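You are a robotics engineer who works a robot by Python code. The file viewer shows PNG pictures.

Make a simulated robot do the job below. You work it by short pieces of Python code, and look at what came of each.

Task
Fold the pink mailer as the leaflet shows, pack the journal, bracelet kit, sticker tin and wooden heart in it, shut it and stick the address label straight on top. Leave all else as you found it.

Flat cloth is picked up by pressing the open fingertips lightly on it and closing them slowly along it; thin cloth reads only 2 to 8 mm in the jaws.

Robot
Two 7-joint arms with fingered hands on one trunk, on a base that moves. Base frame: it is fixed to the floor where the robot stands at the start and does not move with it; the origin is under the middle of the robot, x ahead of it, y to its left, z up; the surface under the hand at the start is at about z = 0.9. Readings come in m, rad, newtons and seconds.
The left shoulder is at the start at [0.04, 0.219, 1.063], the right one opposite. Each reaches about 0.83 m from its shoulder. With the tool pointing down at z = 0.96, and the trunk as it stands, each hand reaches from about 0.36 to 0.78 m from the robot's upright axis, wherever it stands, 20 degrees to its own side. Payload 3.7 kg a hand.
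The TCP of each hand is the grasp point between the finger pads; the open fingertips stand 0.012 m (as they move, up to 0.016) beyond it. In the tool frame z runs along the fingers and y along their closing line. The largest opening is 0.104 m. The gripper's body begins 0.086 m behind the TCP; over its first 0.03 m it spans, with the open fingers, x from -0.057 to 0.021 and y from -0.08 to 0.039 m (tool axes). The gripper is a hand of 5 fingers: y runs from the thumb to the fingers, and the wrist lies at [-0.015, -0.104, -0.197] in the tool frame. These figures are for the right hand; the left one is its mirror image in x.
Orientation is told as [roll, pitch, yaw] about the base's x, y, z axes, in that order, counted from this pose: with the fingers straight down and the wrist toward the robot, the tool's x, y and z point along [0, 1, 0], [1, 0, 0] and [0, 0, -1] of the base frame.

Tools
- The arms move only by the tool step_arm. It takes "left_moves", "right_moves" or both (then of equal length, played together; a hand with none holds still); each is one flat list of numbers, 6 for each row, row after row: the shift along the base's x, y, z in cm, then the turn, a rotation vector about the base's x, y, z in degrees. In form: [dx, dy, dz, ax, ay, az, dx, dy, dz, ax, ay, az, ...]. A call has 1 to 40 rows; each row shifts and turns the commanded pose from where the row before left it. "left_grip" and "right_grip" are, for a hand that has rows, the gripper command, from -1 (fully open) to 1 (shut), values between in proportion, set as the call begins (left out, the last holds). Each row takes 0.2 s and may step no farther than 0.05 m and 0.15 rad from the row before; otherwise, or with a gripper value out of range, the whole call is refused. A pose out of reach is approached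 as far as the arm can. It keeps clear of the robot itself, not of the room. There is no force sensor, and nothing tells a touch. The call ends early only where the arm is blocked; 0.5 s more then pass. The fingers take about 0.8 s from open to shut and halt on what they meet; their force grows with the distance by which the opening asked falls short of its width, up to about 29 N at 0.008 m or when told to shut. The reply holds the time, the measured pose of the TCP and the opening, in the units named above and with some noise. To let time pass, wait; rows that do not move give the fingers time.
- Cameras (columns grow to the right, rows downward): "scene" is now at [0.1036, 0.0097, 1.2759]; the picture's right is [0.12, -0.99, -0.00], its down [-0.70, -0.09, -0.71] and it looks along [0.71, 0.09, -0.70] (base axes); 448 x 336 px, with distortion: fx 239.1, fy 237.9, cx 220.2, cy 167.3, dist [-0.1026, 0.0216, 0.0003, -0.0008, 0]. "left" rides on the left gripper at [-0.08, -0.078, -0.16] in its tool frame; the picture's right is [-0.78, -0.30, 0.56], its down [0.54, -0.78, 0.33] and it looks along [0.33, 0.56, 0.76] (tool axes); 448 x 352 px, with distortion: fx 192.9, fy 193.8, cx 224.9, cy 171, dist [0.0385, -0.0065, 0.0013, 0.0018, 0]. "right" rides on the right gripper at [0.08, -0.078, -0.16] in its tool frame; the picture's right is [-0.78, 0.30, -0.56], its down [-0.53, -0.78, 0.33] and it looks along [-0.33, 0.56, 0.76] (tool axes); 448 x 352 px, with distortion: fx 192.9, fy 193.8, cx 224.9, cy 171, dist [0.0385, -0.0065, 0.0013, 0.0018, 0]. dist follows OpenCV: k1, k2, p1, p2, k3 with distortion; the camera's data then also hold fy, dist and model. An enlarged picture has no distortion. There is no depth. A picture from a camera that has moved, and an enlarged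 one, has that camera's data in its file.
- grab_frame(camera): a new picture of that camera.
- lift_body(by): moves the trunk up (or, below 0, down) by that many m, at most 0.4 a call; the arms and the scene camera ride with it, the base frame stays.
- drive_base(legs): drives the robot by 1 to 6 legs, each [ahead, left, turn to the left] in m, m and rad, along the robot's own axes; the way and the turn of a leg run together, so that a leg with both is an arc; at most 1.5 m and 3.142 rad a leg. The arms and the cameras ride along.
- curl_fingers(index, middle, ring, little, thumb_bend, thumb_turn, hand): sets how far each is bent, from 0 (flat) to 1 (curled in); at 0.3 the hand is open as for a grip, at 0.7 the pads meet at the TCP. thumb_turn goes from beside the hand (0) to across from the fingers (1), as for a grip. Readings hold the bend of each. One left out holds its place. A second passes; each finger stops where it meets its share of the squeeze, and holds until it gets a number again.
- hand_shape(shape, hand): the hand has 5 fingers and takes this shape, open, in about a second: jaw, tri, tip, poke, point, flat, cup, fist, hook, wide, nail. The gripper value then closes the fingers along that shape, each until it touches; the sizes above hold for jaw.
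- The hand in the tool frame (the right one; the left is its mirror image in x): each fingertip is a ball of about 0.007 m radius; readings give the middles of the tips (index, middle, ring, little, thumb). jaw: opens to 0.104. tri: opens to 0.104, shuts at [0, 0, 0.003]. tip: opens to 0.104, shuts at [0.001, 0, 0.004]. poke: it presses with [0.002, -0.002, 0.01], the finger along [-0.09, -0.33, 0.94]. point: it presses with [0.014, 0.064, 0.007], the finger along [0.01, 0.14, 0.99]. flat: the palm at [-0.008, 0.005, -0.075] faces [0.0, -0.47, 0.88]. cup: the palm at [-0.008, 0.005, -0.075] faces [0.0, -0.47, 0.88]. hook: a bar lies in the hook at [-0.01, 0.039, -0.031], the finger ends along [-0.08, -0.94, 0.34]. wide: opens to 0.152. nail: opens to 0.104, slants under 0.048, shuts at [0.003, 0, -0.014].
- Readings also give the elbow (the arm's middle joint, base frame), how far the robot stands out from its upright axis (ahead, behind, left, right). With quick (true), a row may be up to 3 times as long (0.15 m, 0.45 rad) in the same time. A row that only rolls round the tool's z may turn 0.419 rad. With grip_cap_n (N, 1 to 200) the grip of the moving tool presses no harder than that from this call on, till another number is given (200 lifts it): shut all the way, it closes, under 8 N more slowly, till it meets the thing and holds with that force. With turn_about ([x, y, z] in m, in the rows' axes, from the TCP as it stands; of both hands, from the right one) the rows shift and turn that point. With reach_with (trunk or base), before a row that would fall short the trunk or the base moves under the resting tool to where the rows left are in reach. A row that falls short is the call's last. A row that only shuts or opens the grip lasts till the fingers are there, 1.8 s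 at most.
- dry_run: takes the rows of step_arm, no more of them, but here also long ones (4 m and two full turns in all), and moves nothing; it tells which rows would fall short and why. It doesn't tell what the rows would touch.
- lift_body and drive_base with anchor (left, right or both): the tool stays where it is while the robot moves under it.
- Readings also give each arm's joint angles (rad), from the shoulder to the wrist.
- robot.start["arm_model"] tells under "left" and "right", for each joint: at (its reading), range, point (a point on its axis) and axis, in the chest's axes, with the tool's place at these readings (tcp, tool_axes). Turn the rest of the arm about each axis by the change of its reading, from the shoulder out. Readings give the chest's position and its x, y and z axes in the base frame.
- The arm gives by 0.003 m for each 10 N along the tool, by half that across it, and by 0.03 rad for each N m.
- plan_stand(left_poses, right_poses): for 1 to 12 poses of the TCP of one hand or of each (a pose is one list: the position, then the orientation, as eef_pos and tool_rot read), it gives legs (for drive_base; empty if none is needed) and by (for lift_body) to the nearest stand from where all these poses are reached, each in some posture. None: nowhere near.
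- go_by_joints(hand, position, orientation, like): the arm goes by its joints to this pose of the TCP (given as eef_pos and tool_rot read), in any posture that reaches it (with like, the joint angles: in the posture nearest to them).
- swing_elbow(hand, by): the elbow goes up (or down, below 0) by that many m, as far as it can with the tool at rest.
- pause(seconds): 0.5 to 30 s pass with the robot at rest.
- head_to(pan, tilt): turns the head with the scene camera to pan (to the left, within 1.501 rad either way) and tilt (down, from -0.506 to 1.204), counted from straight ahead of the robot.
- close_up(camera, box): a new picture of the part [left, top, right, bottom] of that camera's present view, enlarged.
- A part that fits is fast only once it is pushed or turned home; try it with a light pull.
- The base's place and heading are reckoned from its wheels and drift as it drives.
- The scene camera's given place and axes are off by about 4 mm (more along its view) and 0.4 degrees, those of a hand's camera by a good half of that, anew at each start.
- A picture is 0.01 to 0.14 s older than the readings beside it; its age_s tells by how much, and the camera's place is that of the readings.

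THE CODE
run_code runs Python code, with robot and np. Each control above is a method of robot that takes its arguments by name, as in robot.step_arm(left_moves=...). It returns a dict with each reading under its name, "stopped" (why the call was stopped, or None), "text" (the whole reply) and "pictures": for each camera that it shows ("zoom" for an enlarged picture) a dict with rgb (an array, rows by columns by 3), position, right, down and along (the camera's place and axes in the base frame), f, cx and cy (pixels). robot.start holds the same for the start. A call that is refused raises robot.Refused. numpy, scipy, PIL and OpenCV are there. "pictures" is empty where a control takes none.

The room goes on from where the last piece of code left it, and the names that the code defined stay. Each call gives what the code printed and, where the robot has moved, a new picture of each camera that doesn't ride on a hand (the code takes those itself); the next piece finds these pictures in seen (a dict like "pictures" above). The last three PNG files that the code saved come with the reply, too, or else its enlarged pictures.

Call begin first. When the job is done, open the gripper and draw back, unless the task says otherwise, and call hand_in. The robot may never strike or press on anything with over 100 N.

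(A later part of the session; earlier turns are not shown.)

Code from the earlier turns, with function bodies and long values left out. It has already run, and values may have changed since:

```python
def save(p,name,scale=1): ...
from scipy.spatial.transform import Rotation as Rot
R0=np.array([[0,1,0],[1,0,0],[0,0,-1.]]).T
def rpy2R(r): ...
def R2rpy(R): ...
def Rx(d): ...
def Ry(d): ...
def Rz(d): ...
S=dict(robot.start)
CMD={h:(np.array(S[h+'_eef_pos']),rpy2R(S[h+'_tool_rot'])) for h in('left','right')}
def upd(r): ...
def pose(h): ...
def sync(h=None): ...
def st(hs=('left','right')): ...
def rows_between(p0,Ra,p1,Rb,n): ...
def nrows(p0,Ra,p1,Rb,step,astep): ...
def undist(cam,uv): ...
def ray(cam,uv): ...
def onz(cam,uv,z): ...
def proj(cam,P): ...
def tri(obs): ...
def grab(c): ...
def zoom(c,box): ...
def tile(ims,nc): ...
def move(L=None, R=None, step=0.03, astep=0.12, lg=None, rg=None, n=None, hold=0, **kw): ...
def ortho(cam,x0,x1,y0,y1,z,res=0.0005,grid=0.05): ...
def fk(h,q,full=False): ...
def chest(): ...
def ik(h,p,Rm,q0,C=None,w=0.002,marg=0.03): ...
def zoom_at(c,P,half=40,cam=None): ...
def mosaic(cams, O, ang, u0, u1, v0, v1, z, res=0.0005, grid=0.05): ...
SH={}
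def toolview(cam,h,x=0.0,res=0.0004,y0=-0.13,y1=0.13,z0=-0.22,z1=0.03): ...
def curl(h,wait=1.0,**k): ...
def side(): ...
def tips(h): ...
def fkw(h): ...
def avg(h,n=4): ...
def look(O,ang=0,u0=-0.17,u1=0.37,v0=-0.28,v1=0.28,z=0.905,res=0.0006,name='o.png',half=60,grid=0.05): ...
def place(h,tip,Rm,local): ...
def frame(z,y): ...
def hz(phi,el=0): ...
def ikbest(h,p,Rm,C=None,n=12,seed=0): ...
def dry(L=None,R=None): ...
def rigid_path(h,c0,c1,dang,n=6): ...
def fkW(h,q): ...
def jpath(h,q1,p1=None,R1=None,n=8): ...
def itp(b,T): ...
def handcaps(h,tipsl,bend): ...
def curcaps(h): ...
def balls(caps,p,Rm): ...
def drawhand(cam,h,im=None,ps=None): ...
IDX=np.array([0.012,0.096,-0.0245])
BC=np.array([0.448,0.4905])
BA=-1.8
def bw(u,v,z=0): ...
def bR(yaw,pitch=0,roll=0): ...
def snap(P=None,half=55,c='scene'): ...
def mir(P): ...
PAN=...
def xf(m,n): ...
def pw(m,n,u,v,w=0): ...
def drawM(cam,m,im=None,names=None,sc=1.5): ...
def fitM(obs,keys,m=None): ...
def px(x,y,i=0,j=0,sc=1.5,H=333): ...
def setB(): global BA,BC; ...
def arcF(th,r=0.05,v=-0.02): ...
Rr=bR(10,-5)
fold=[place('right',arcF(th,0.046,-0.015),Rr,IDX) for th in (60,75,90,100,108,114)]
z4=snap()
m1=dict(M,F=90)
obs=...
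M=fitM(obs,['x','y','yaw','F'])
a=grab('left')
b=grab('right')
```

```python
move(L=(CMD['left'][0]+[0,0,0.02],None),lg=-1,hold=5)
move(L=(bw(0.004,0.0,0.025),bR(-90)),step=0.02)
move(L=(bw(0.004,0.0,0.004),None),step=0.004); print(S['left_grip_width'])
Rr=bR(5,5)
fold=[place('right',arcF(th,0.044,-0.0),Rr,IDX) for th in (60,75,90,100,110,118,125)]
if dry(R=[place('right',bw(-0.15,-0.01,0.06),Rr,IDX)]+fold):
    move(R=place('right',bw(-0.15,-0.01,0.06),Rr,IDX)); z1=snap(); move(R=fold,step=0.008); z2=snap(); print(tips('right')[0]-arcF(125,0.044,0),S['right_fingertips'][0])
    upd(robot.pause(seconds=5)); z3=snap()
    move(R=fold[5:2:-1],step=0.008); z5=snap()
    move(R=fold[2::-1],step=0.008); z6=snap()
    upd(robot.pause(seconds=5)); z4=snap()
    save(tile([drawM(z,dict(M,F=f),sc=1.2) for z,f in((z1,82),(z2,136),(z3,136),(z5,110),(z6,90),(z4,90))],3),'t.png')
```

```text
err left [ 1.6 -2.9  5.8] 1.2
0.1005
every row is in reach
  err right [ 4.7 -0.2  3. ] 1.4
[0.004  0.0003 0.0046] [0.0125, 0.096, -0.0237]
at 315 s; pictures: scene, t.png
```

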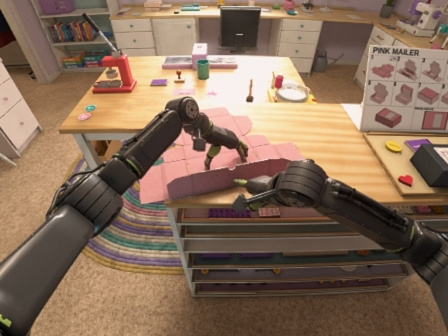

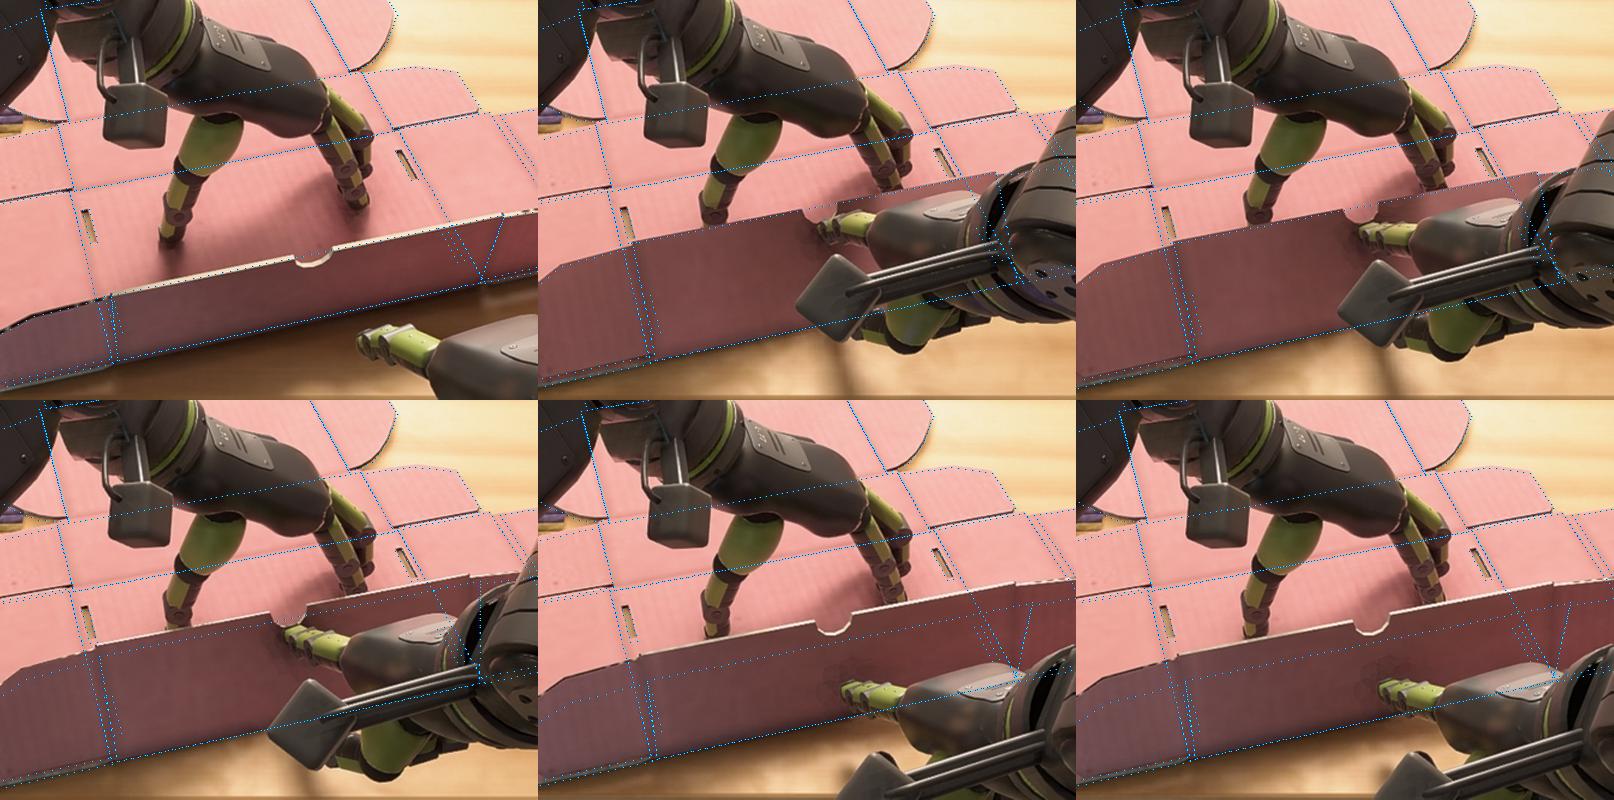

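```python
def p12(x,y,i,j): return px(x,y,i,j,sc=1.2)
obs=[(z4,p12(1165,606,1,2),'base',(0.053,0.108)),(z4,p12(1474,549,1,2),'base',(0.053,-0.108)),(z4,p12(1177,655,1,2),'F',(-0.141,0.112)),(z4,p12(1553,583,1,2),'F',(-0.141,-0.112))]
M['F']=105; M=fitM(obs,['x','y','yaw','F']); setB()
def seg_d(Q,a,b):
    d=b-a; t=np.clip((Q-a)@d/(d@d),0,1); return np.linalg.norm(Q-a-t[:,None]*d,axis=1)
def pan_d(m,n,P):
    Rm,t=xf(m,n); Q=(P-t)@Rm; pl=np.array(PAN[n][3]); q=Q[:,:2]
    ds=np.min([seg_d(q,a,b) for a,b in zip(pl,np.roll(pl,-1,0))],0)
    cr=np.array([(b-a)[0]*(q-a)[:,1]-(b-a)[1]*(q-a)[:,0] for a,b in zip(pl,np.roll(pl,-1,0))])
    ins=(cr>=0).all(0)|(cr<=0).all(0)
    return np.hypot(np.where(ins,0,ds),Q[:,2]+0.001)-0.001
TAB=dict(x0=0.354,x1=0.875,y0=-0.6,y1=0.644,z=0.9005)
def tab_d(P):
    d=np.maximum(np.c_[np.maximum(TAB['x0']-P[:,0],P[:,0]-TAB['x1']),np.maximum(TAB['y0']-P[:,1],P[:,1]-TAB['y1']),P[:,2]-TAB['z']],-9)
    return np.linalg.norm(np.maximum(d,0),axis=1)+np.minimum(d.max(1),0)
def clear(caps,ps,m=None,other=None,lim=0.008):
    P,Rr_,N=balls(caps,*ps); Rr_=np.where(N=='cam',np.minimum(Rr_,0.022),Rr_); out={}
    def add(k,d):
        for nm in set(N):
            v=d[N==nm].min()
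            if v<lim: out[k+':'+nm]=int(round(v*1000))
    add('tab',tab_d(P)-Rr_)
    for n in PAN: add(n,pan_d(m or M,n,P)-Rr_)
    if other is not None:
        Q,Rq,Nq=balls(other[0],*other[1]); Rq=np.where(Nq=='cam',np.minimum(Rq,0.022),Rq)
        D=np.linalg.norm(P[:,None]-Q[None],axis=2)-Rr_[:,None]-Rq[None]; i,j=np.unravel_index(D.argmin(),D.shape)
        if D.min()<0.03: out['HAND:%s-%s'%(N[i],Nq[j])]=int(round(D.min()*1000))
    return out
def jawcaps(h,w,shape='jaw'):
    b=np.interp(w,[0,0.104],[0.7,0.3]); y=0.007+w/2
    T=np.array([[0.006,y,0.004],[-0.011,y,0.004],[-0.0275,y+0.001,0],[-0.043,y+0.001,-0.014],[0,-y,0.003]]); B=[b]*4+[0.3,1]
    k={'jaw':4,'tri':2,'tip':1}[shape]
    for i in range(k,4): T[i]=SH['tri'][i] if i>1 else SH['tip'][1]; B[i]=0.94
    if shape=='tip': T[0,0]=0.001
    if h=='left': T[:,0]*=-1
    return handcaps(h,T,B)
def wallF(th,r=0.05,v=-0.06): return bw(-0.0725-r*np.cos(np.radians(th)),v,r*np.sin(np.radians(th)))
Lh=(bw(0.035,0.04,0.005),bR(-90))
for th,w in((107,0.03),(90,0),(60,0)):
    print(th,clear(jawcaps('right',w,'tri'),(wallF(th),bR(0,(th-90)*0.7)),dict(M,F=th),(jawcaps('left',0.104),Lh)))
```

```text
{'x': 0.4829, 'y': 0.4741, 'yaw': 14.5299, 'F': 106.812} res mm [-0.7  0.  -0.1  0.4 -0.1 -0.4  0.8 -0.3]
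107 {}
90 {'F:t1': 0, 'F:t4': -3, 'F:f1': 7, 'F:t0': 0, 'F:f0': 7}
60 {'F:t1': -1, 'F:th': 7, 'F:t4': -2, 'F:f1': 8, 'F:t0': -1, 'F:f0': 8}
at 315 s; pictures: none, as the robot has not moved
```

```python
def gv(w): return float(np.clip(1-2*w/0.104,-1,1))
move(R=place('right',bw(-0.15,-0.06,0.13),Rr,IDX))
upd(robot.hand_shape(shape='tri',hand='right'))
move(L=(CMD['left'][0]+[0,0,0.02],None)); move(L=(Lh[0]+[0,0,0.02],Lh[1])); move(L=Lh,step=0.004)
Rw=bR(0,12)
move(R=(wallF(107)+[0,0,0.05],Rw),rg=gv(0.04),hold=4); move(R=(wallF(107),Rw),step=0.01); z1=snap()
move(R=(None,None),rg=1,hold=3,grip_cap_n=10); z2=snap(); print(S['right_grip_width'])
move(R=[(wallF(th),bR(0,(th-90)*0.7)) for th in (100,90,80,70,61)],step=0.006); upd(robot.pause(seconds=3)); z3=snap()
move(R=[(wallF(th),bR(0,(th-90)*0.7)) for th in (70,80,89)],step=0.006)
move(R=(None,None),rg=gv(0.04),hold=5); z4=snap()
save(tile([drawM(z,dict(M,F=f)) for z,f in((z1,107),(z2,107),(z3,61),(z4,90))],2),'t.png')
```

```text
err left [3.8 0.1 5.2] 1.2
  err right [ 2.8 -3.2 -2.9] 0.2
  err right [ 2.6 -3.6 -2.9] 0.2
0.0001
  err right [ 4.5 -1.5  0.6] 0.4
  err right [ 3.1 -2.9 -0.9] 0.3
  err right [ 3.6 -2.6 -0.6] 0.1
at 340 s; pictures: scene, t.png
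```

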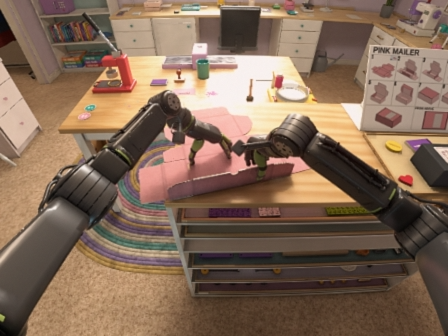

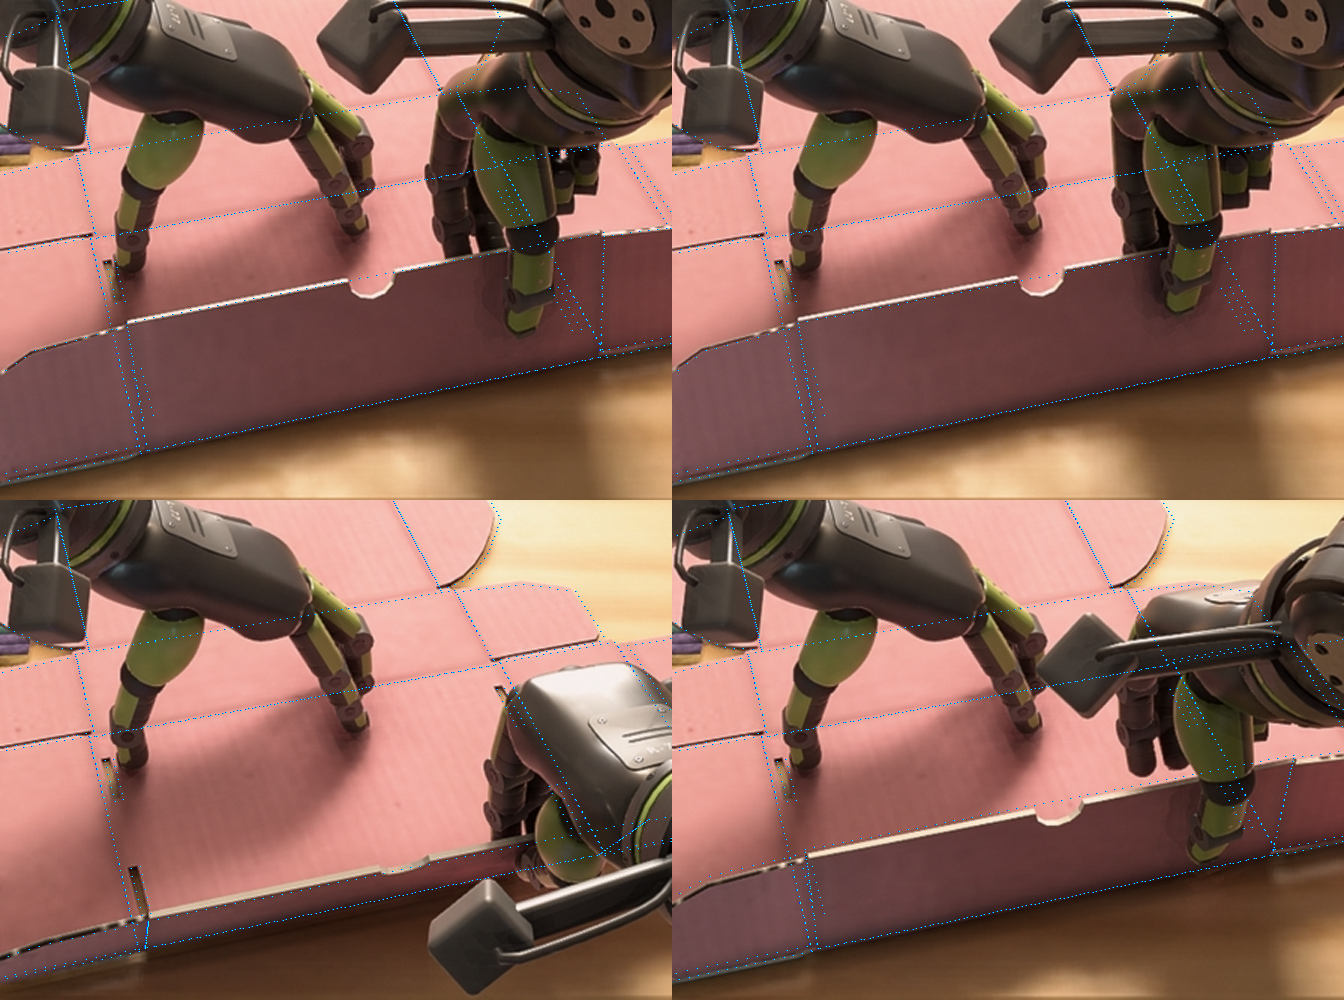

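```python
def fix(h,n=4):
    ps=[];Rs=[]
    for i in range(n):
        upd(robot.pause(seconds=0.5)); ps.append([pose(k)[0] for k in h]); Rs.append([pose(k)[1] for k in h])
    for j,k in enumerate(h):
        p=np.mean([x[j] for x in ps],0); Rm=Rot.from_matrix(np.array([x[j] for x in Rs])).mean().as_matrix()
        print('fix',k,((p-CMD[k][0])*1000).round(1)); CMD[k]=(p,Rm)
BOTH=['left','right']
M['F']=90
move(L=[(CMD['left'][0]+[0,0,0.10],None),([0.40,0.80,1.05],bR(-75))])
fix(BOTH)
move(R=(wallF(90,0.046),bR(0,0)),step=0.005)
move(R=(None,None),rg=1,hold=3,grip_cap_n=200)
path=rigid_path('right',BC,[0.485,0.475],50-BA)
if dry(R=path):
    move(R=path,step=0.008,astep=0.04); M.update(x=0.485,y=0.475,yaw=50); setB()
    z1=zoom_at('scene',bw(0.08,0,0),110); save(drawM(z1,M,sc=2),'z.png')
```

```text
fix left [ 2.1 -0.1 -2.1]
fix right [ 3.4 -1.3 -1.7]
every row is in reach
at 357 s; pictures: scene, z.png
```

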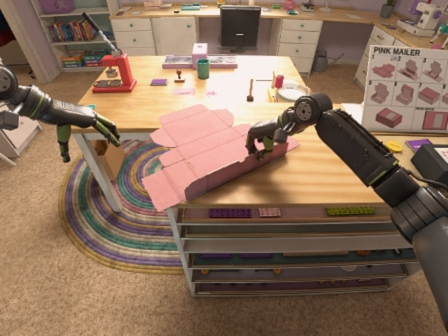

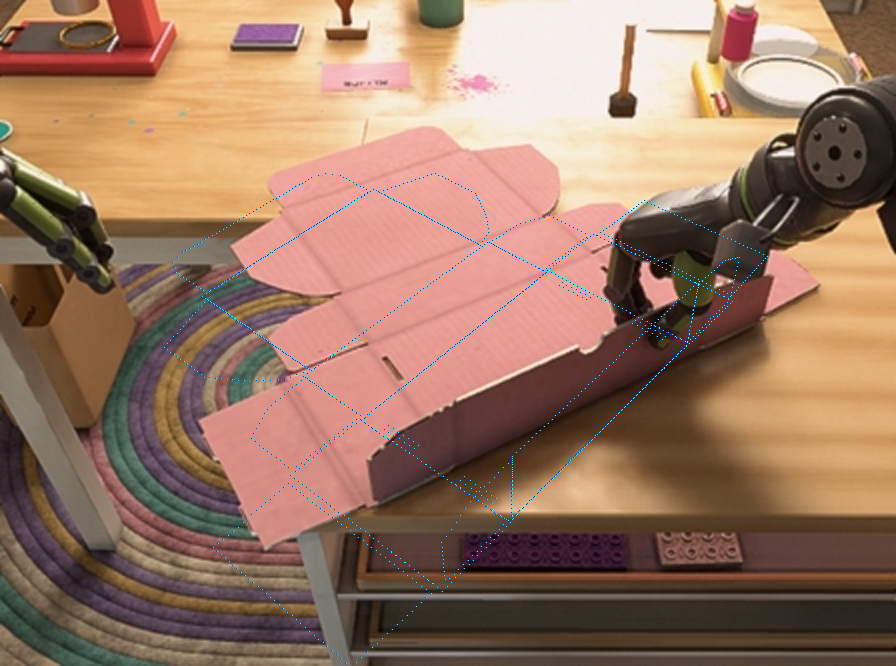

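```python
def p2(x,y): return px(x,y,sc=2)
obs=[(z1,p2(385,357),'base',(0.053,0.108)),(z1,p2(200,420),'iL',(0.0665,0.258)),(z1,p2(266,548),'iL',(-0.0665,0.258)),(z1,p2(819,286),'iR',(-0.0665,-0.258)),(z1,p2(230,246),'dL',(0.254,0.163)),(z1,p2(530,145),'dR',(0.254,-0.163)),(z1,p2(452,403),'F',(-0.141,0.112))]
M['yaw']=29; M=fitM(obs,['x','y','yaw','F']); setB(); print(S['right_fingertips'])
path=rigid_path('right',BC,BC+[0.0,0.01],20)
if dry(R=path):
    move(R=path,step=0.008,astep=0.04); 
    p,Rm=CMD['right']; move(R=(None,Rz(-18)@Rm),astep=0.06); move(R=(None,None),rg=gv(0.04),hold=5); move(R=(p+[0,0,0.06],None))
    M.update(y=M['y']+0.01,yaw=M['yaw']+20); setB()
    z1=zoom_at('scene',bw(0.08,0,0),110); save(drawM(z1,M,sc=2),'z.png')
```

```text
{'x': 0.5221, 'y': 0.473, 'yaw': 31.6725, 'F': 88.3993} res mm [-0.8  0.3 -1.7  0.5 -1.9 -0.4  1.1 -2.2  1.1  1.9  0.6  0.3  1.6 -1.2]
[[0.0086, 0.0102, 0.0016], [-0.0091, 0.0035, 0.0033], [-0.025, -0.0043, -0.0652], [-0.0364, -0.0054, -0.0711], [0.0021, -0.0041, 0.0025]]
every row is in reach
at 367 s; pictures: scene, z.png
```

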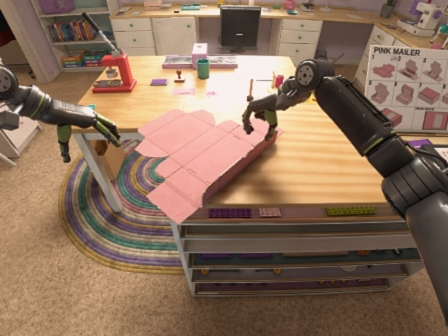

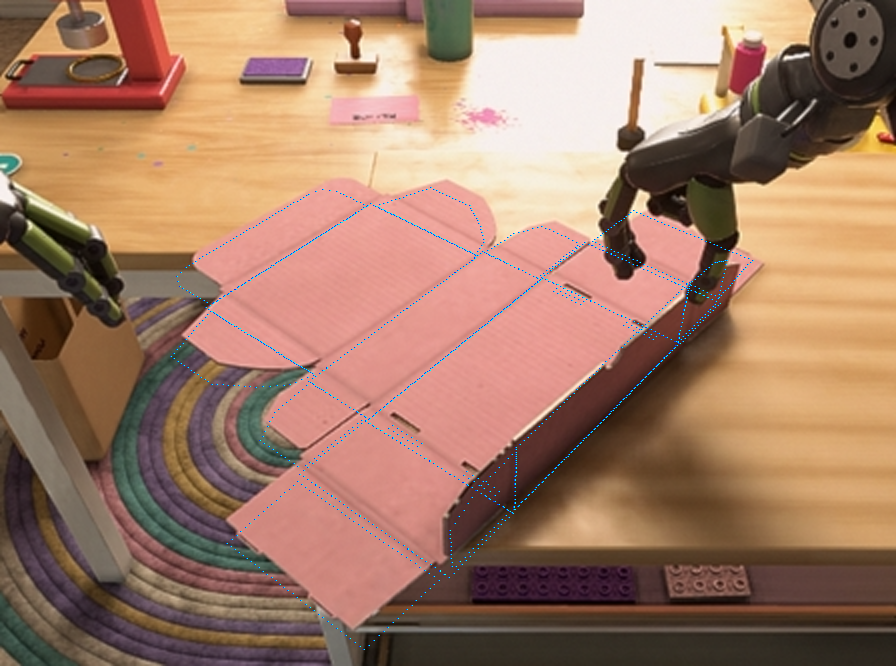

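```python
move(R=([0.42,0.25,1.08],Rz(50)@R0))
upd(robot.drive_base(legs=[[0.12,0.04,0]])); fix(BOTH,3); st()
upd(robot.head_to(pan=0,tilt=0.85))
z1=zoom_at('scene',bw(0.08,0,0),125); save(drawM(z1,M,sc=2),'z.png')
```

```text
fix left [119.4  38.5   1.2]
fix right [118.9  40.7  -0. ]
left [0.5213 0.8384 1.0492] [  0.   -0.2 -60.6] w 0.0952 elb [0.2218, 0.9948, 1.1178] q [1.0, 0.888, -0.541, 1.473, 1.548, -1.56, -0.661]
right [0.539  0.2908 1.0802] [ 0.2 -0.1 49.9] w 0.0381 elb [0.2428, 0.0821, 1.1486] q [1.204, 0.862, -0.798, 1.55, 1.504, -1.424, -0.311]
t 374.9 stopped None base [-0.003, 0.5352, -0.002] chest [-0.0014, 0.5349, 1.2155]
at 376 s; pictures: scene, z.png
```

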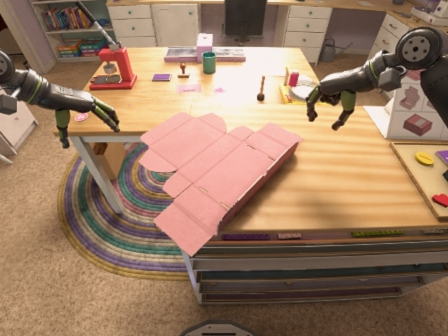

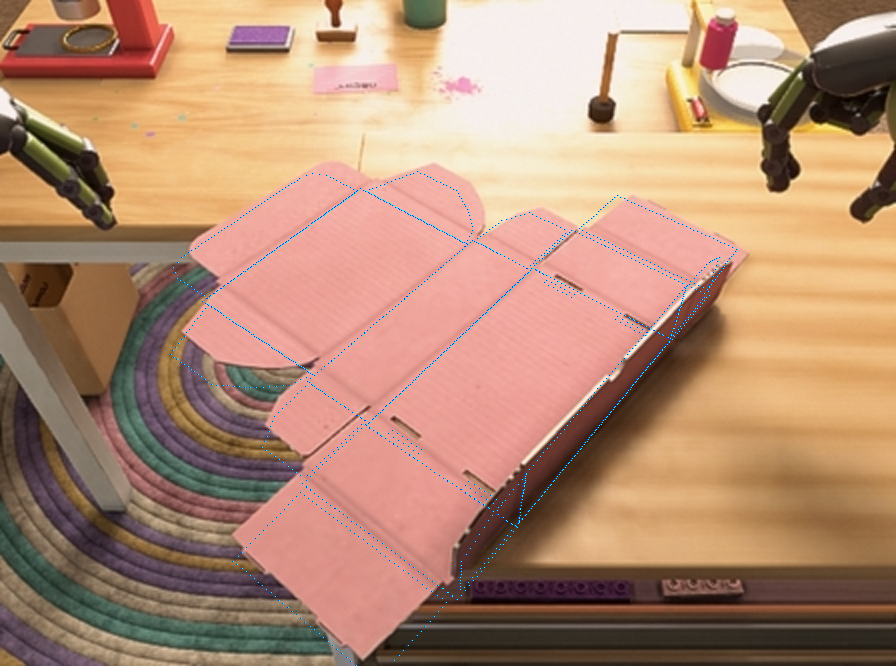

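```python
obs=[(z1,p2(392,419),'base',(0.053,0.108)),(z1,p2(556,275),'base',(0.053,-0.108)),(z1,p2(233,536),'iL',(0.0665,0.258)),(z1,p2(361,659),'iL',(-0.0665,0.258)),(z1,p2(748,255),'iR',(-0.0665,-0.258)),(z1,p2(182,331),'dL',(0.254,0.163)),(z1,p2(432,164),'dR',(0.254,-0.163))]
M=fitM(obs,['x','y','yaw']); setB()
upd(robot.hand_shape(shape='jaw',hand='right')); 
TRh=curl('right',index=0.3,middle=0.3,ring=0.3,little=0.3,thumb_bend=0,thumb_turn=0,wait=2.5); print(TRh)
upd(robot.hand_shape(shape='flat',hand='left')); upd(robot.pause(seconds=1.5))
TL=curl('left',index=0.0,middle=1,ring=1,little=1,thumb_bend=1,thumb_turn=0,wait=3); print(TL,S['left_bend'])
IDL=IDX*[-1,1,1]
Rh=place('right',bw(0.015,-0.005,0.002),bR(5,-8),TRh[1]); print(clear(curcaps('right'),Rh,dict(M,B=122,lid=10)))
Rl=bR(-122,-18)
def lidtip(B,d,v):
    m=dict(M,B=B,lid=min(B*1.5,29)*(d-0.068)/d); return pw(m,'lid',0.0725+d,v,-0.0095),m
LP=[]
for B,d,v in [(0,0.175,0.075),(5,0.175,0.075),(15,0.17,0.072),(30,0.16,0.07),(45,0.145,0.065),(60,0.13,0.06),(75,0.115,0.055),(90,0.105,0.05),(105,0.10,0.05),(118,0.10,0.05)]:
    t,m=lidtip(B,d,v); ps=place('left',t,Rl,IDL); LP.append(ps); print(B,t,clear(curcaps('left'),ps,m,(curcaps('right'),Rh),0.004))
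pre=[place('left',bw(0.33,0.20,0.08),Rl,IDL),place('left',bw(0.32,0.18,-0.03),Rl,IDL),place('left',bw(0.2475,0.075,-0.03),Rl,IDL)]
for ps in pre: print(clear(curcaps('left'),ps), balls(curcaps('left'),*ps)[0].max(0), balls(curcaps('left'),*ps)[0].min(0))
dry(L=pre+LP); dry(R=[(Rh[0]+[0,0,0.08],Rh[1]),Rh])
```

```text
{'x': 0.5298, 'y': 0.4799, 'yaw': 48.66} res mm [-0.3 -1.  -1.4  1.2 -2.1  0.   0.1  0.2  1.  -3.9 -0.1  2.5  2.8  0. ]
[[ 0.0058  0.0598  0.004 ]
 [-0.0112  0.0595  0.0038]
 [-0.0266  0.0589 -0.0001]
 [-0.0444  0.0557 -0.0191]
 [ 0.1072 -0.0464 -0.0897]]
[[-0.0114  0.096  -0.025 ]
 [ 0.01   -0.013  -0.0513]
 [ 0.0239 -0.0148 -0.0582]
 [ 0.0398 -0.0178 -0.0593]
 [-0.029   0.0366 -0.0383]] [0.0, 0.96, 0.97, 0.95, 1.0, 0.75]
{'tab:t1': -3, 'tab:t2': 0, 'tab:t0': -4, 'base:t1': -6, 'base:t2': -2, 'base:f1': 7, 'base:t0': -6, 'base:f0': 7, 'F:th': 5}
0 [0.637  0.7152 0.8935] {'lid:t0': -7, 'lid:f0': -8, 'dL:f0': 1}
5 [0.6369 0.7151 0.9173] {'lid:t0': -6, 'lid:f0': -9, 'tuck:f0': 3, 'dL:f0': -2}
15 [0.6293 0.7019 0.9608] {'lid:t0': -2, 'lid:f0': -9, 'tuck:f0': 0, 'dL:f0': -8}
30 [0.6104 0.6774 0.9973] {'lid:t0': 1, 'lid:f0': 1, 'dL:f0': 2}
45 [0.5913 0.6482 1.0133] {'lid:t0': 1, 'lid:f0': 3}
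60 [0.5726 0.6194 1.0187] {'lid:t0': 1}
75 [0.5561 0.593  1.0151] {'lid:t0': 1}
90 [0.5421 0.5695 1.0091] {'lid:t0': 1}
105 [0.5256 0.5508 1.0018] {'lid:t0': 1}
118 [0.5113 0.5345 0.9943] {'lid:t0': 1}
{} [0.6268 1.1017 1.0871] [0.4596 0.8601 0.9626]
{} [0.6352 1.0809 0.9771] [0.468  0.8393 0.8526]
{'lid:f0': 0, 'tuck:palm': 8, 'tuck:f0': 6, 'dL:f0': -2} [0.6661 0.9572 0.9771] [0.499  0.7156 0.8526]
left hand would fall short: row 1, 2, 3, 4, 5 (row 1: the arm is stretched; short by 0.021 m and 0.052 rad; another posture of the arm reaches the last pose; with reach_with the robot looks for a place from which the rows are in reach)
every row is in reach
at 390 s; pictures: scene
```

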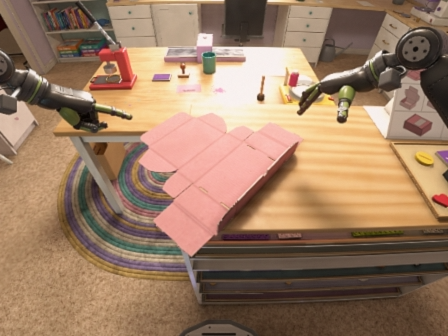

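```python
upd(robot.lift_body(by=-0.05)); upd(robot.drive_base(legs=[[0.02,0.05,0]])); fix(BOTH,3)
def bRl(d): return bR(-d,-18)
ds=[110,110,112,115,118,120,122,122,122,122]
BB=[(0,0.175,0.075),(5,0.175,0.075),(15,0.17,0.072),(30,0.16,0.07),(45,0.145,0.065),(60,0.13,0.06),(75,0.115,0.055),(90,0.105,0.05),(105,0.10,0.05),(118,0.10,0.05)]
LP=[place('left',lidtip(*b)[0]-[0,0,0.01*(i<3)],bRl(d),IDL) for i,(b,d) in enumerate(zip(BB,ds))]
pre=[place('left',bw(0.29,0.20,0.08),bRl(110),IDL),place('left',bw(0.29,0.19,-0.035),bRl(110),IDL),place('left',bw(0.2475,0.075,-0.035),bRl(110),IDL)]
if dry(L=pre+LP) and dry(R=[(Rh[0]+[0,0,0.08],Rh[1]),Rh]):
    move(R=[(Rh[0]+[0,0,0.08],Rh[1]),(Rh[0]+[0,0,0.012],Rh[1])]); move(R=Rh,step=0.004); print(tips('right'),S['right_bend'])
    move(L=pre,step=0.02); print(tips('left')[0])
    z1=zoom_at('scene',bw(0.12,0,0),110); save(drawM(z1,M,sc=2),'z.png')
```

```text
fix left [ 20.7  49.7 -52. ]
fix right [ 22.7  49.2 -50.9]
every row is in reach
every row is in reach
  err right [-0.4  0.1  5.5] 1.0
[[0.5296 0.4982 0.9104]
 [0.5431 0.4879 0.9106]
 [0.5548 0.4778 0.9144]
 [0.566  0.4646 0.9337]
 [0.3769 0.4621 0.9861]] [0.3, 0.3, 0.3, 0.3, 0.0, 0.07]
[0.6376 0.717  0.8704]
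at 402 s; pictures: scene, z.png
```

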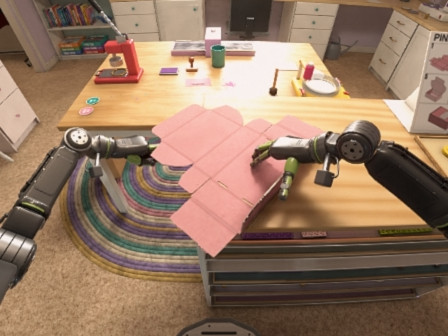

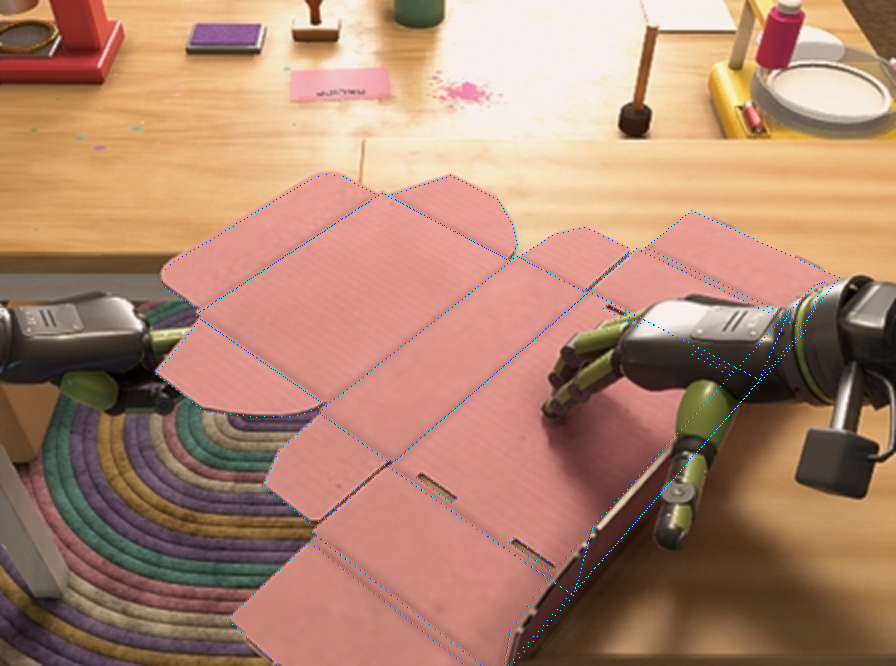

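```python
ims=[]
def shot(m=None,P=None,half=110,sc=1.5):
    z=zoom_at('scene',bw(0.08,0,0.05) if P is None else P,half); return z,drawM(z,m or M,sc=sc)
move(L=LP[:4],step=0.012); z,i=shot(lidtip(*BB[3])[1]); ims.append(i)
move(L=LP[4:6],step=0.012); z,i=shot(lidtip(*BB[5])[1]); ims.append(i)
save(tile(ims,2),'t.png')
```

```text
at 407 s; pictures: scene, t.png
```

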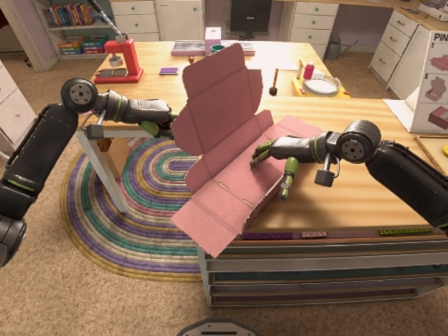

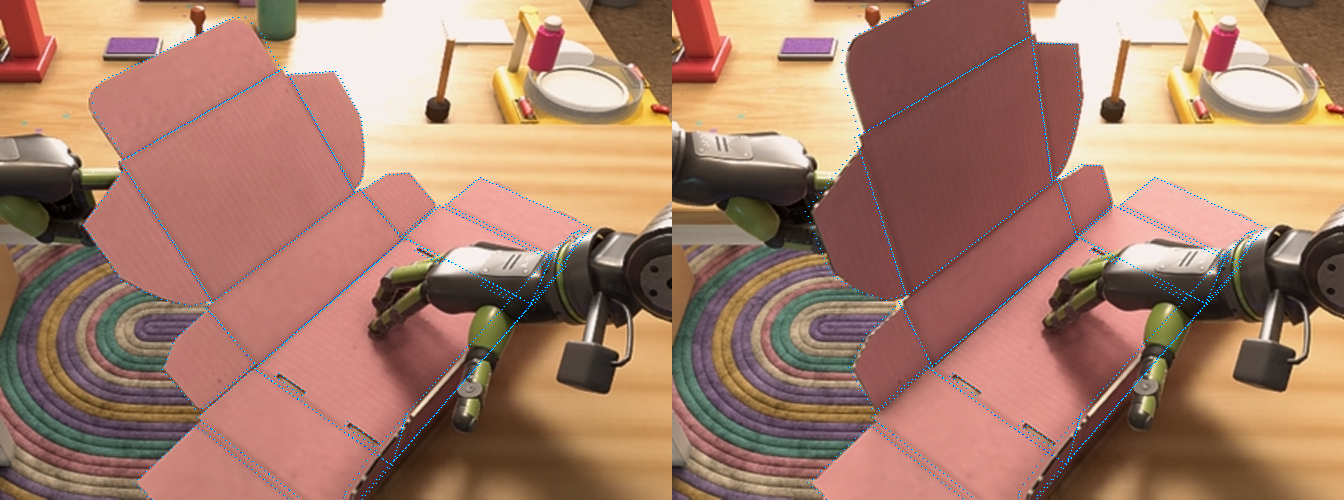

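```python
ims=[]
move(L=LP[6:],step=0.008); upd(robot.pause(seconds=4)); z1,i=shot(lidtip(*BB[9])[1],bw(0.05,0,0.08),120); ims.append(i); print(tips('left')[0]-lidtip(*BB[9])[0])
move(L=LP[8:4:-1],step=0.01); upd(robot.pause(seconds=2)); z2,i=shot(dict(M,B=90),bw(0.05,0,0.08),120); ims.append(i)
save(tile(ims,2),'t.png')
```

```text
[-0.0025  0.0004  0.0012]
at 420 s; pictures: scene, t.png
```

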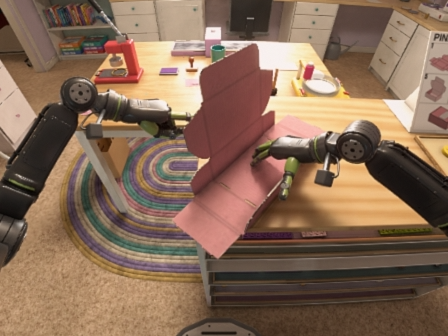

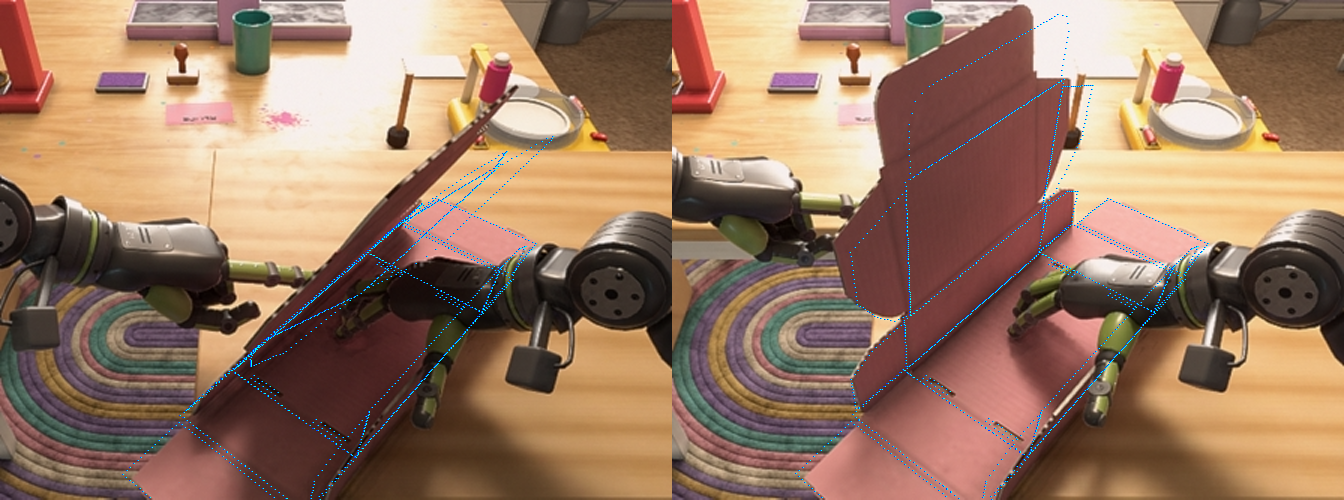

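```python
z1=zoom_at('scene',bw(0.06,0.05,0.04),75); z2=zoom_at('scene',bw(0.08,0,0.18),75)
save(tile([drawM(z,dict(M,B=88),sc=2) for z in (z1,z2)],2),'t.png')
```

```text
at 420 s; pictures: t.png
```

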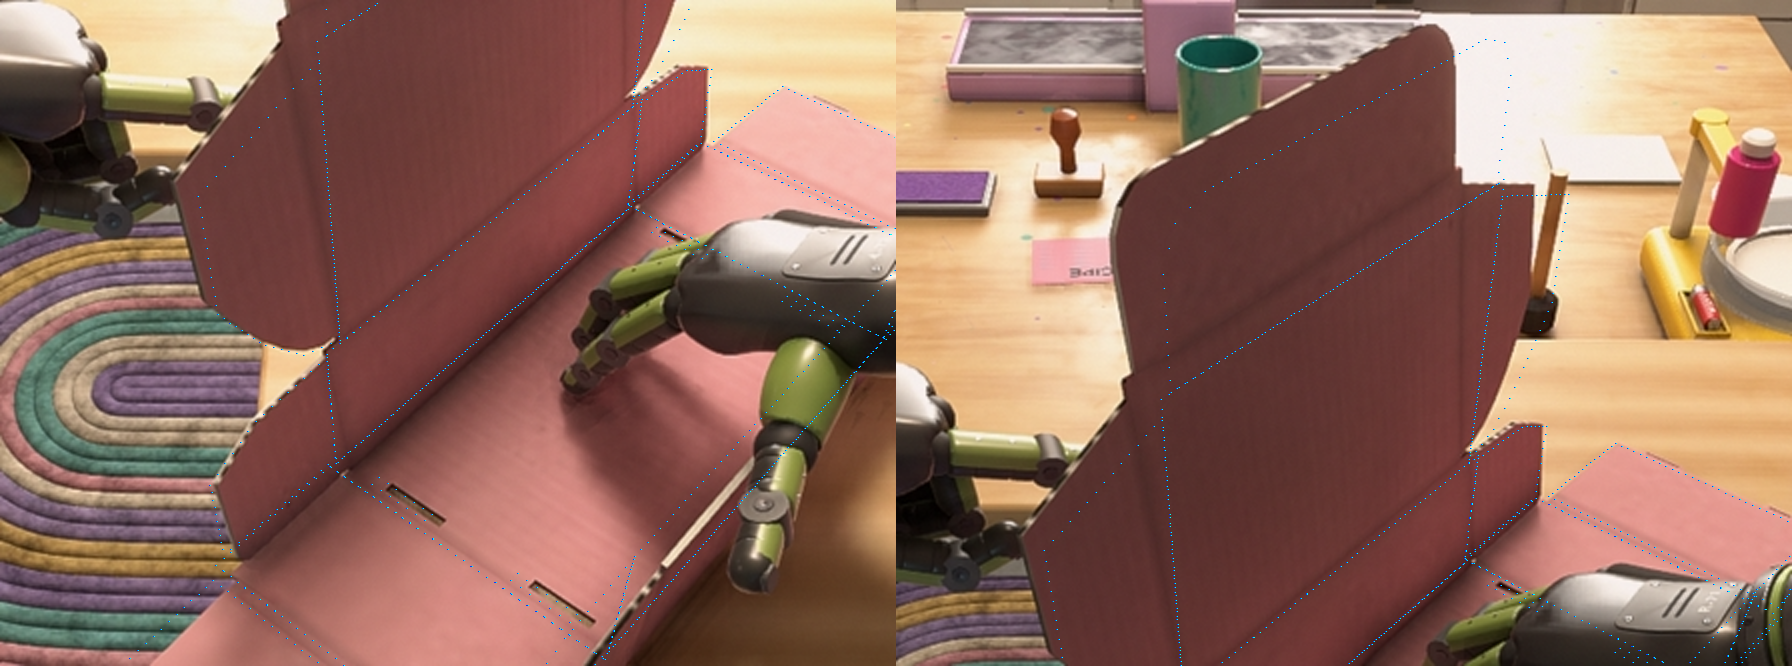

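```python
def q2(x,y,j=0,i=0): return px(x,y,i,j,sc=2)
obs=[(z1,q2(391,487),'base',(0.053,0.108)),(z1,q2(591,623),'base',(-0.053,0.108)),(z1,q2(664,230),'base',(0.053,-0.108)),(z1,q2(783,86),'iR',(0.0665,-0.258)),(z1,q2(708,67),'eBR',(0.122,-0.180)),(z1,q2(215,485),'eBL',(0.122,0.180)),(z2,q2(1126,379,1),'lid',(0.282,0.104)),(z2,q2(1461,168,1),'lid',(0.282,-0.104)),(z1,q2(666,568),'F',(-0.141,0.112))]
M['B']=88; M=fitM(obs,['x','y','yaw','B','lid','F']); setB()
p,Rm=CMD['left']; move(L=[(p+[-0.03,0.12,0.03],None),([0.40,0.88,1.06],Rz(-60)@R0)])
p,Rm=CMD['right']; move(R=[(p+[0,0,0.03],None),(p+Rz(BA)@[-0.04,0,0.11],None)])
upd(robot.hand_shape(shape='jaw',hand='right')); upd(robot.pause(seconds=1))
move(R=(wallF(90,0.11,-0.032),bR(0)),rg=gv(0.04),hold=3); fix(['right'],3)
move(R=(wallF(90,0.044,-0.032),bR(0)),step=0.01); move(R=(None,None),rg=1,hold=4)
path=rigid_path('right',BC,[0.46,0.43],-BA)
if dry(R=path):
    move(R=path,step=0.008,astep=0.04); M.update(x=0.46,y=0.43,yaw=0); setB()
    z1,i=shot(sc=2); save(i,'z.png')
```

```text
{'x': 0.5286, 'y': 0.474, 'yaw': 49.5202, 'B': 81.1003, 'lid': -0.0098, 'F': 84.6755} res mm [-0.7 -0.4  0.3 -0.4 -1.1  0.3  1.4 -0.2 -0.4 -0.4  0.5  0.3 -0.7  1.4  0.2 -0.   0.4 -0.5]
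  err right [-2.8  2.4  1.5] 0.1
fix right [-2.9  2.3  1.5]
every row is in reach
at 439 s; pictures: scene, z.png
```

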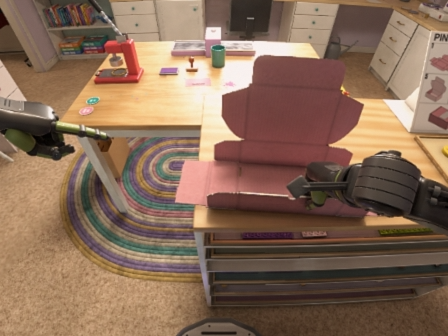

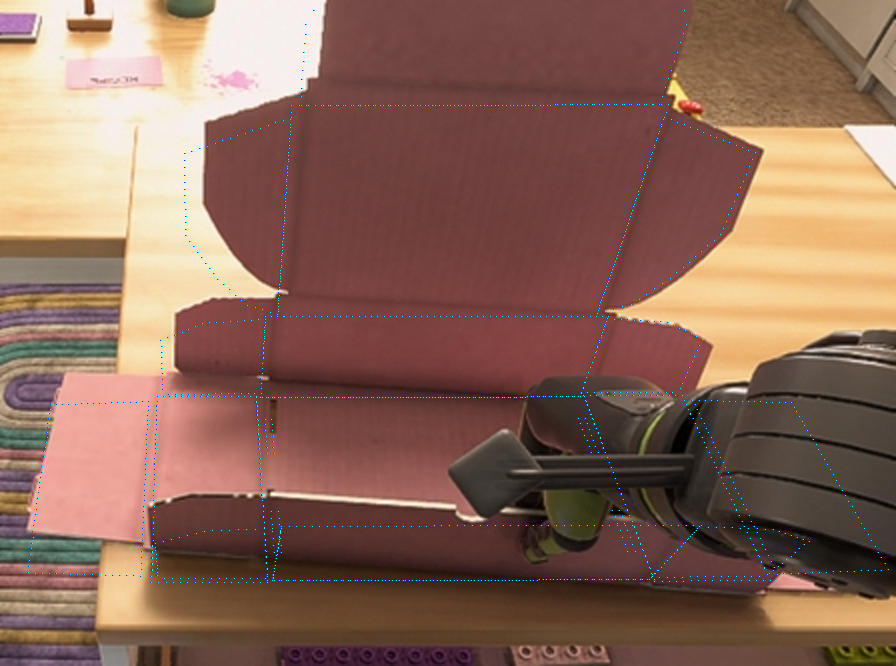

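```python
obs=[(z1,p2(64,374),'iL',(0.0665,0.258)),(z1,p2(29,529),'iL',(-0.0665,0.258)),(z1,p2(205,122),'dL',(0.254,0.163)),(z1,p2(764,150),'dR',(0.254,-0.163)),(z1,p2(712,345),'eBR',(0.122,-0.180)),(z1,p2(175,314),'eBL',(0.122,0.180)),(z1,p2(270,494),'F',(-0.141,0.112)),(z1,p2(265,377),'base',(0.0735,0.113))]
M=fitM(obs,['x','y','yaw','B','F']); setB()
path=rigid_path('right',BC,[0.400,0.42],-BA)
if dry(R=path):
    move(R=path,step=0.008,astep=0.04); M.update(x=0.40,y=0.42,yaw=0); setB()
    move(R=(None,None),rg=gv(0.04),hold=5); move(R=(CMD['right'][0]+[0,0,0.06],None)); move(R=([0.36,0.16,1.08],Rz(50)@R0))
    upd(robot.drive_base(legs=[[-0.10,-0.165,0]])); fix(BOTH,3); upd(robot.lift_body(by=0.05)); fix(BOTH,3); st()
    upd(robot.head_to(pan=0,tilt=0.85))
    z1,i=shot(P=bw(0.03,0,0.05),half=125,sc=2); save(i,'z.png')
```

```text
{'x': 0.468, 'y': 0.4289, 'yaw': -4.8597, 'B': 76.7818, 'F': 87.0654} res mm [ 0.7 -0.7 -1.4  0.4 -1.1  1.  -0.1 -0.8  1.3 -0.9 -0.5 -0.4 -0.8 -0.   1.8  0.7]
right hand would fall short: row 1, 2, 3, 4, 5, 6 (row 1: joint 4 at its end (1 is at the shoulder); short by 0.009 m and 0.017 rad; the last pose is in reach with the trunk moved by -0.2 m; with reach_with the robot looks for a place from which the rows are in reach)
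at 439 s; pictures: scene
```

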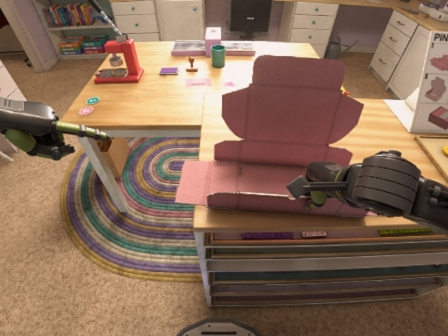

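```python
r=upd(robot.drive_base(legs=[[-0.12,-0.10,0]],anchor='right')); print(r['stopped']); 
r=upd(robot.lift_body(by=0.05,anchor='right')); print(r['stopped']); fix(BOTH,3); st()
path=rigid_path('right',BC,[0.400,0.42],-BA)
if dry(R=path):
    move(R=path,step=0.008,astep=0.04); M.update(x=0.40,y=0.42,yaw=0); setB()
    move(R=(None,None),rg=gv(0.04),hold=5); move(R=(CMD['right'][0]+[0,0,0.06],None)); move(R=([0.33,0.18,1.08],Rz(50)@R0))
    upd(robot.drive_base(legs=[[0,-0.065,0]])); fix(BOTH,3); st()
    upd(robot.head_to(pan=0,tilt=0.85))
    z1,i=shot(P=bw(0.03,0,0.06),half=125,sc=2); save(i,'z.png')
```

```text
None
None
fix left [-123.2 -101.    50.6]
fix right [ 0.5 -2.7  0. ]
left [0.2768 0.779  1.1106] [  0.1   0.1 -60.2] w 0.0471 elb [0.0175, 1.0046, 1.1597] q [0.787, 1.276, -0.309, 2.016, 1.847, -1.511, -0.375]
right [0.388  0.3953 0.946 ] [-0.1 -0.1  0.2] w 0.0001 elb [0.1714, 0.1184, 1.0586] q [0.963, 0.524, -1.082, 1.963, 0.522, -1.628, 1.112]
t 445.5 stopped None base [-0.1048, 0.4877, -0.008] chest [-0.1029, 0.4854, 1.2148]
every row is in reach
  err right [-2.6 -4.7  0.8] 0.2
fix left [  1.2 -65.1  -0.1]
fix right [ -2.1 -66.3  -0.4]
left [0.278  0.7139 1.1106] [  0.1   0.3 -60. ] w 0.0471 elb [0.0195, 0.941, 1.1585] q [0.778, 1.278, -0.311, 2.016, 1.845, -1.506, -0.379]
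right [0.3279 0.1135 1.0795] [-0.2 -0.2 50. ] w 0.042 elb [0.029, -0.0996, 1.1656] q [0.918, 1.257, -0.578, 1.913, 1.705, -1.354, -0.311]
t 457.7 stopped None base [-0.1079, 0.4225, -0.002] chest [-0.1043, 0.4188, 1.216]
at 459 s; pictures: scene, z.png
```

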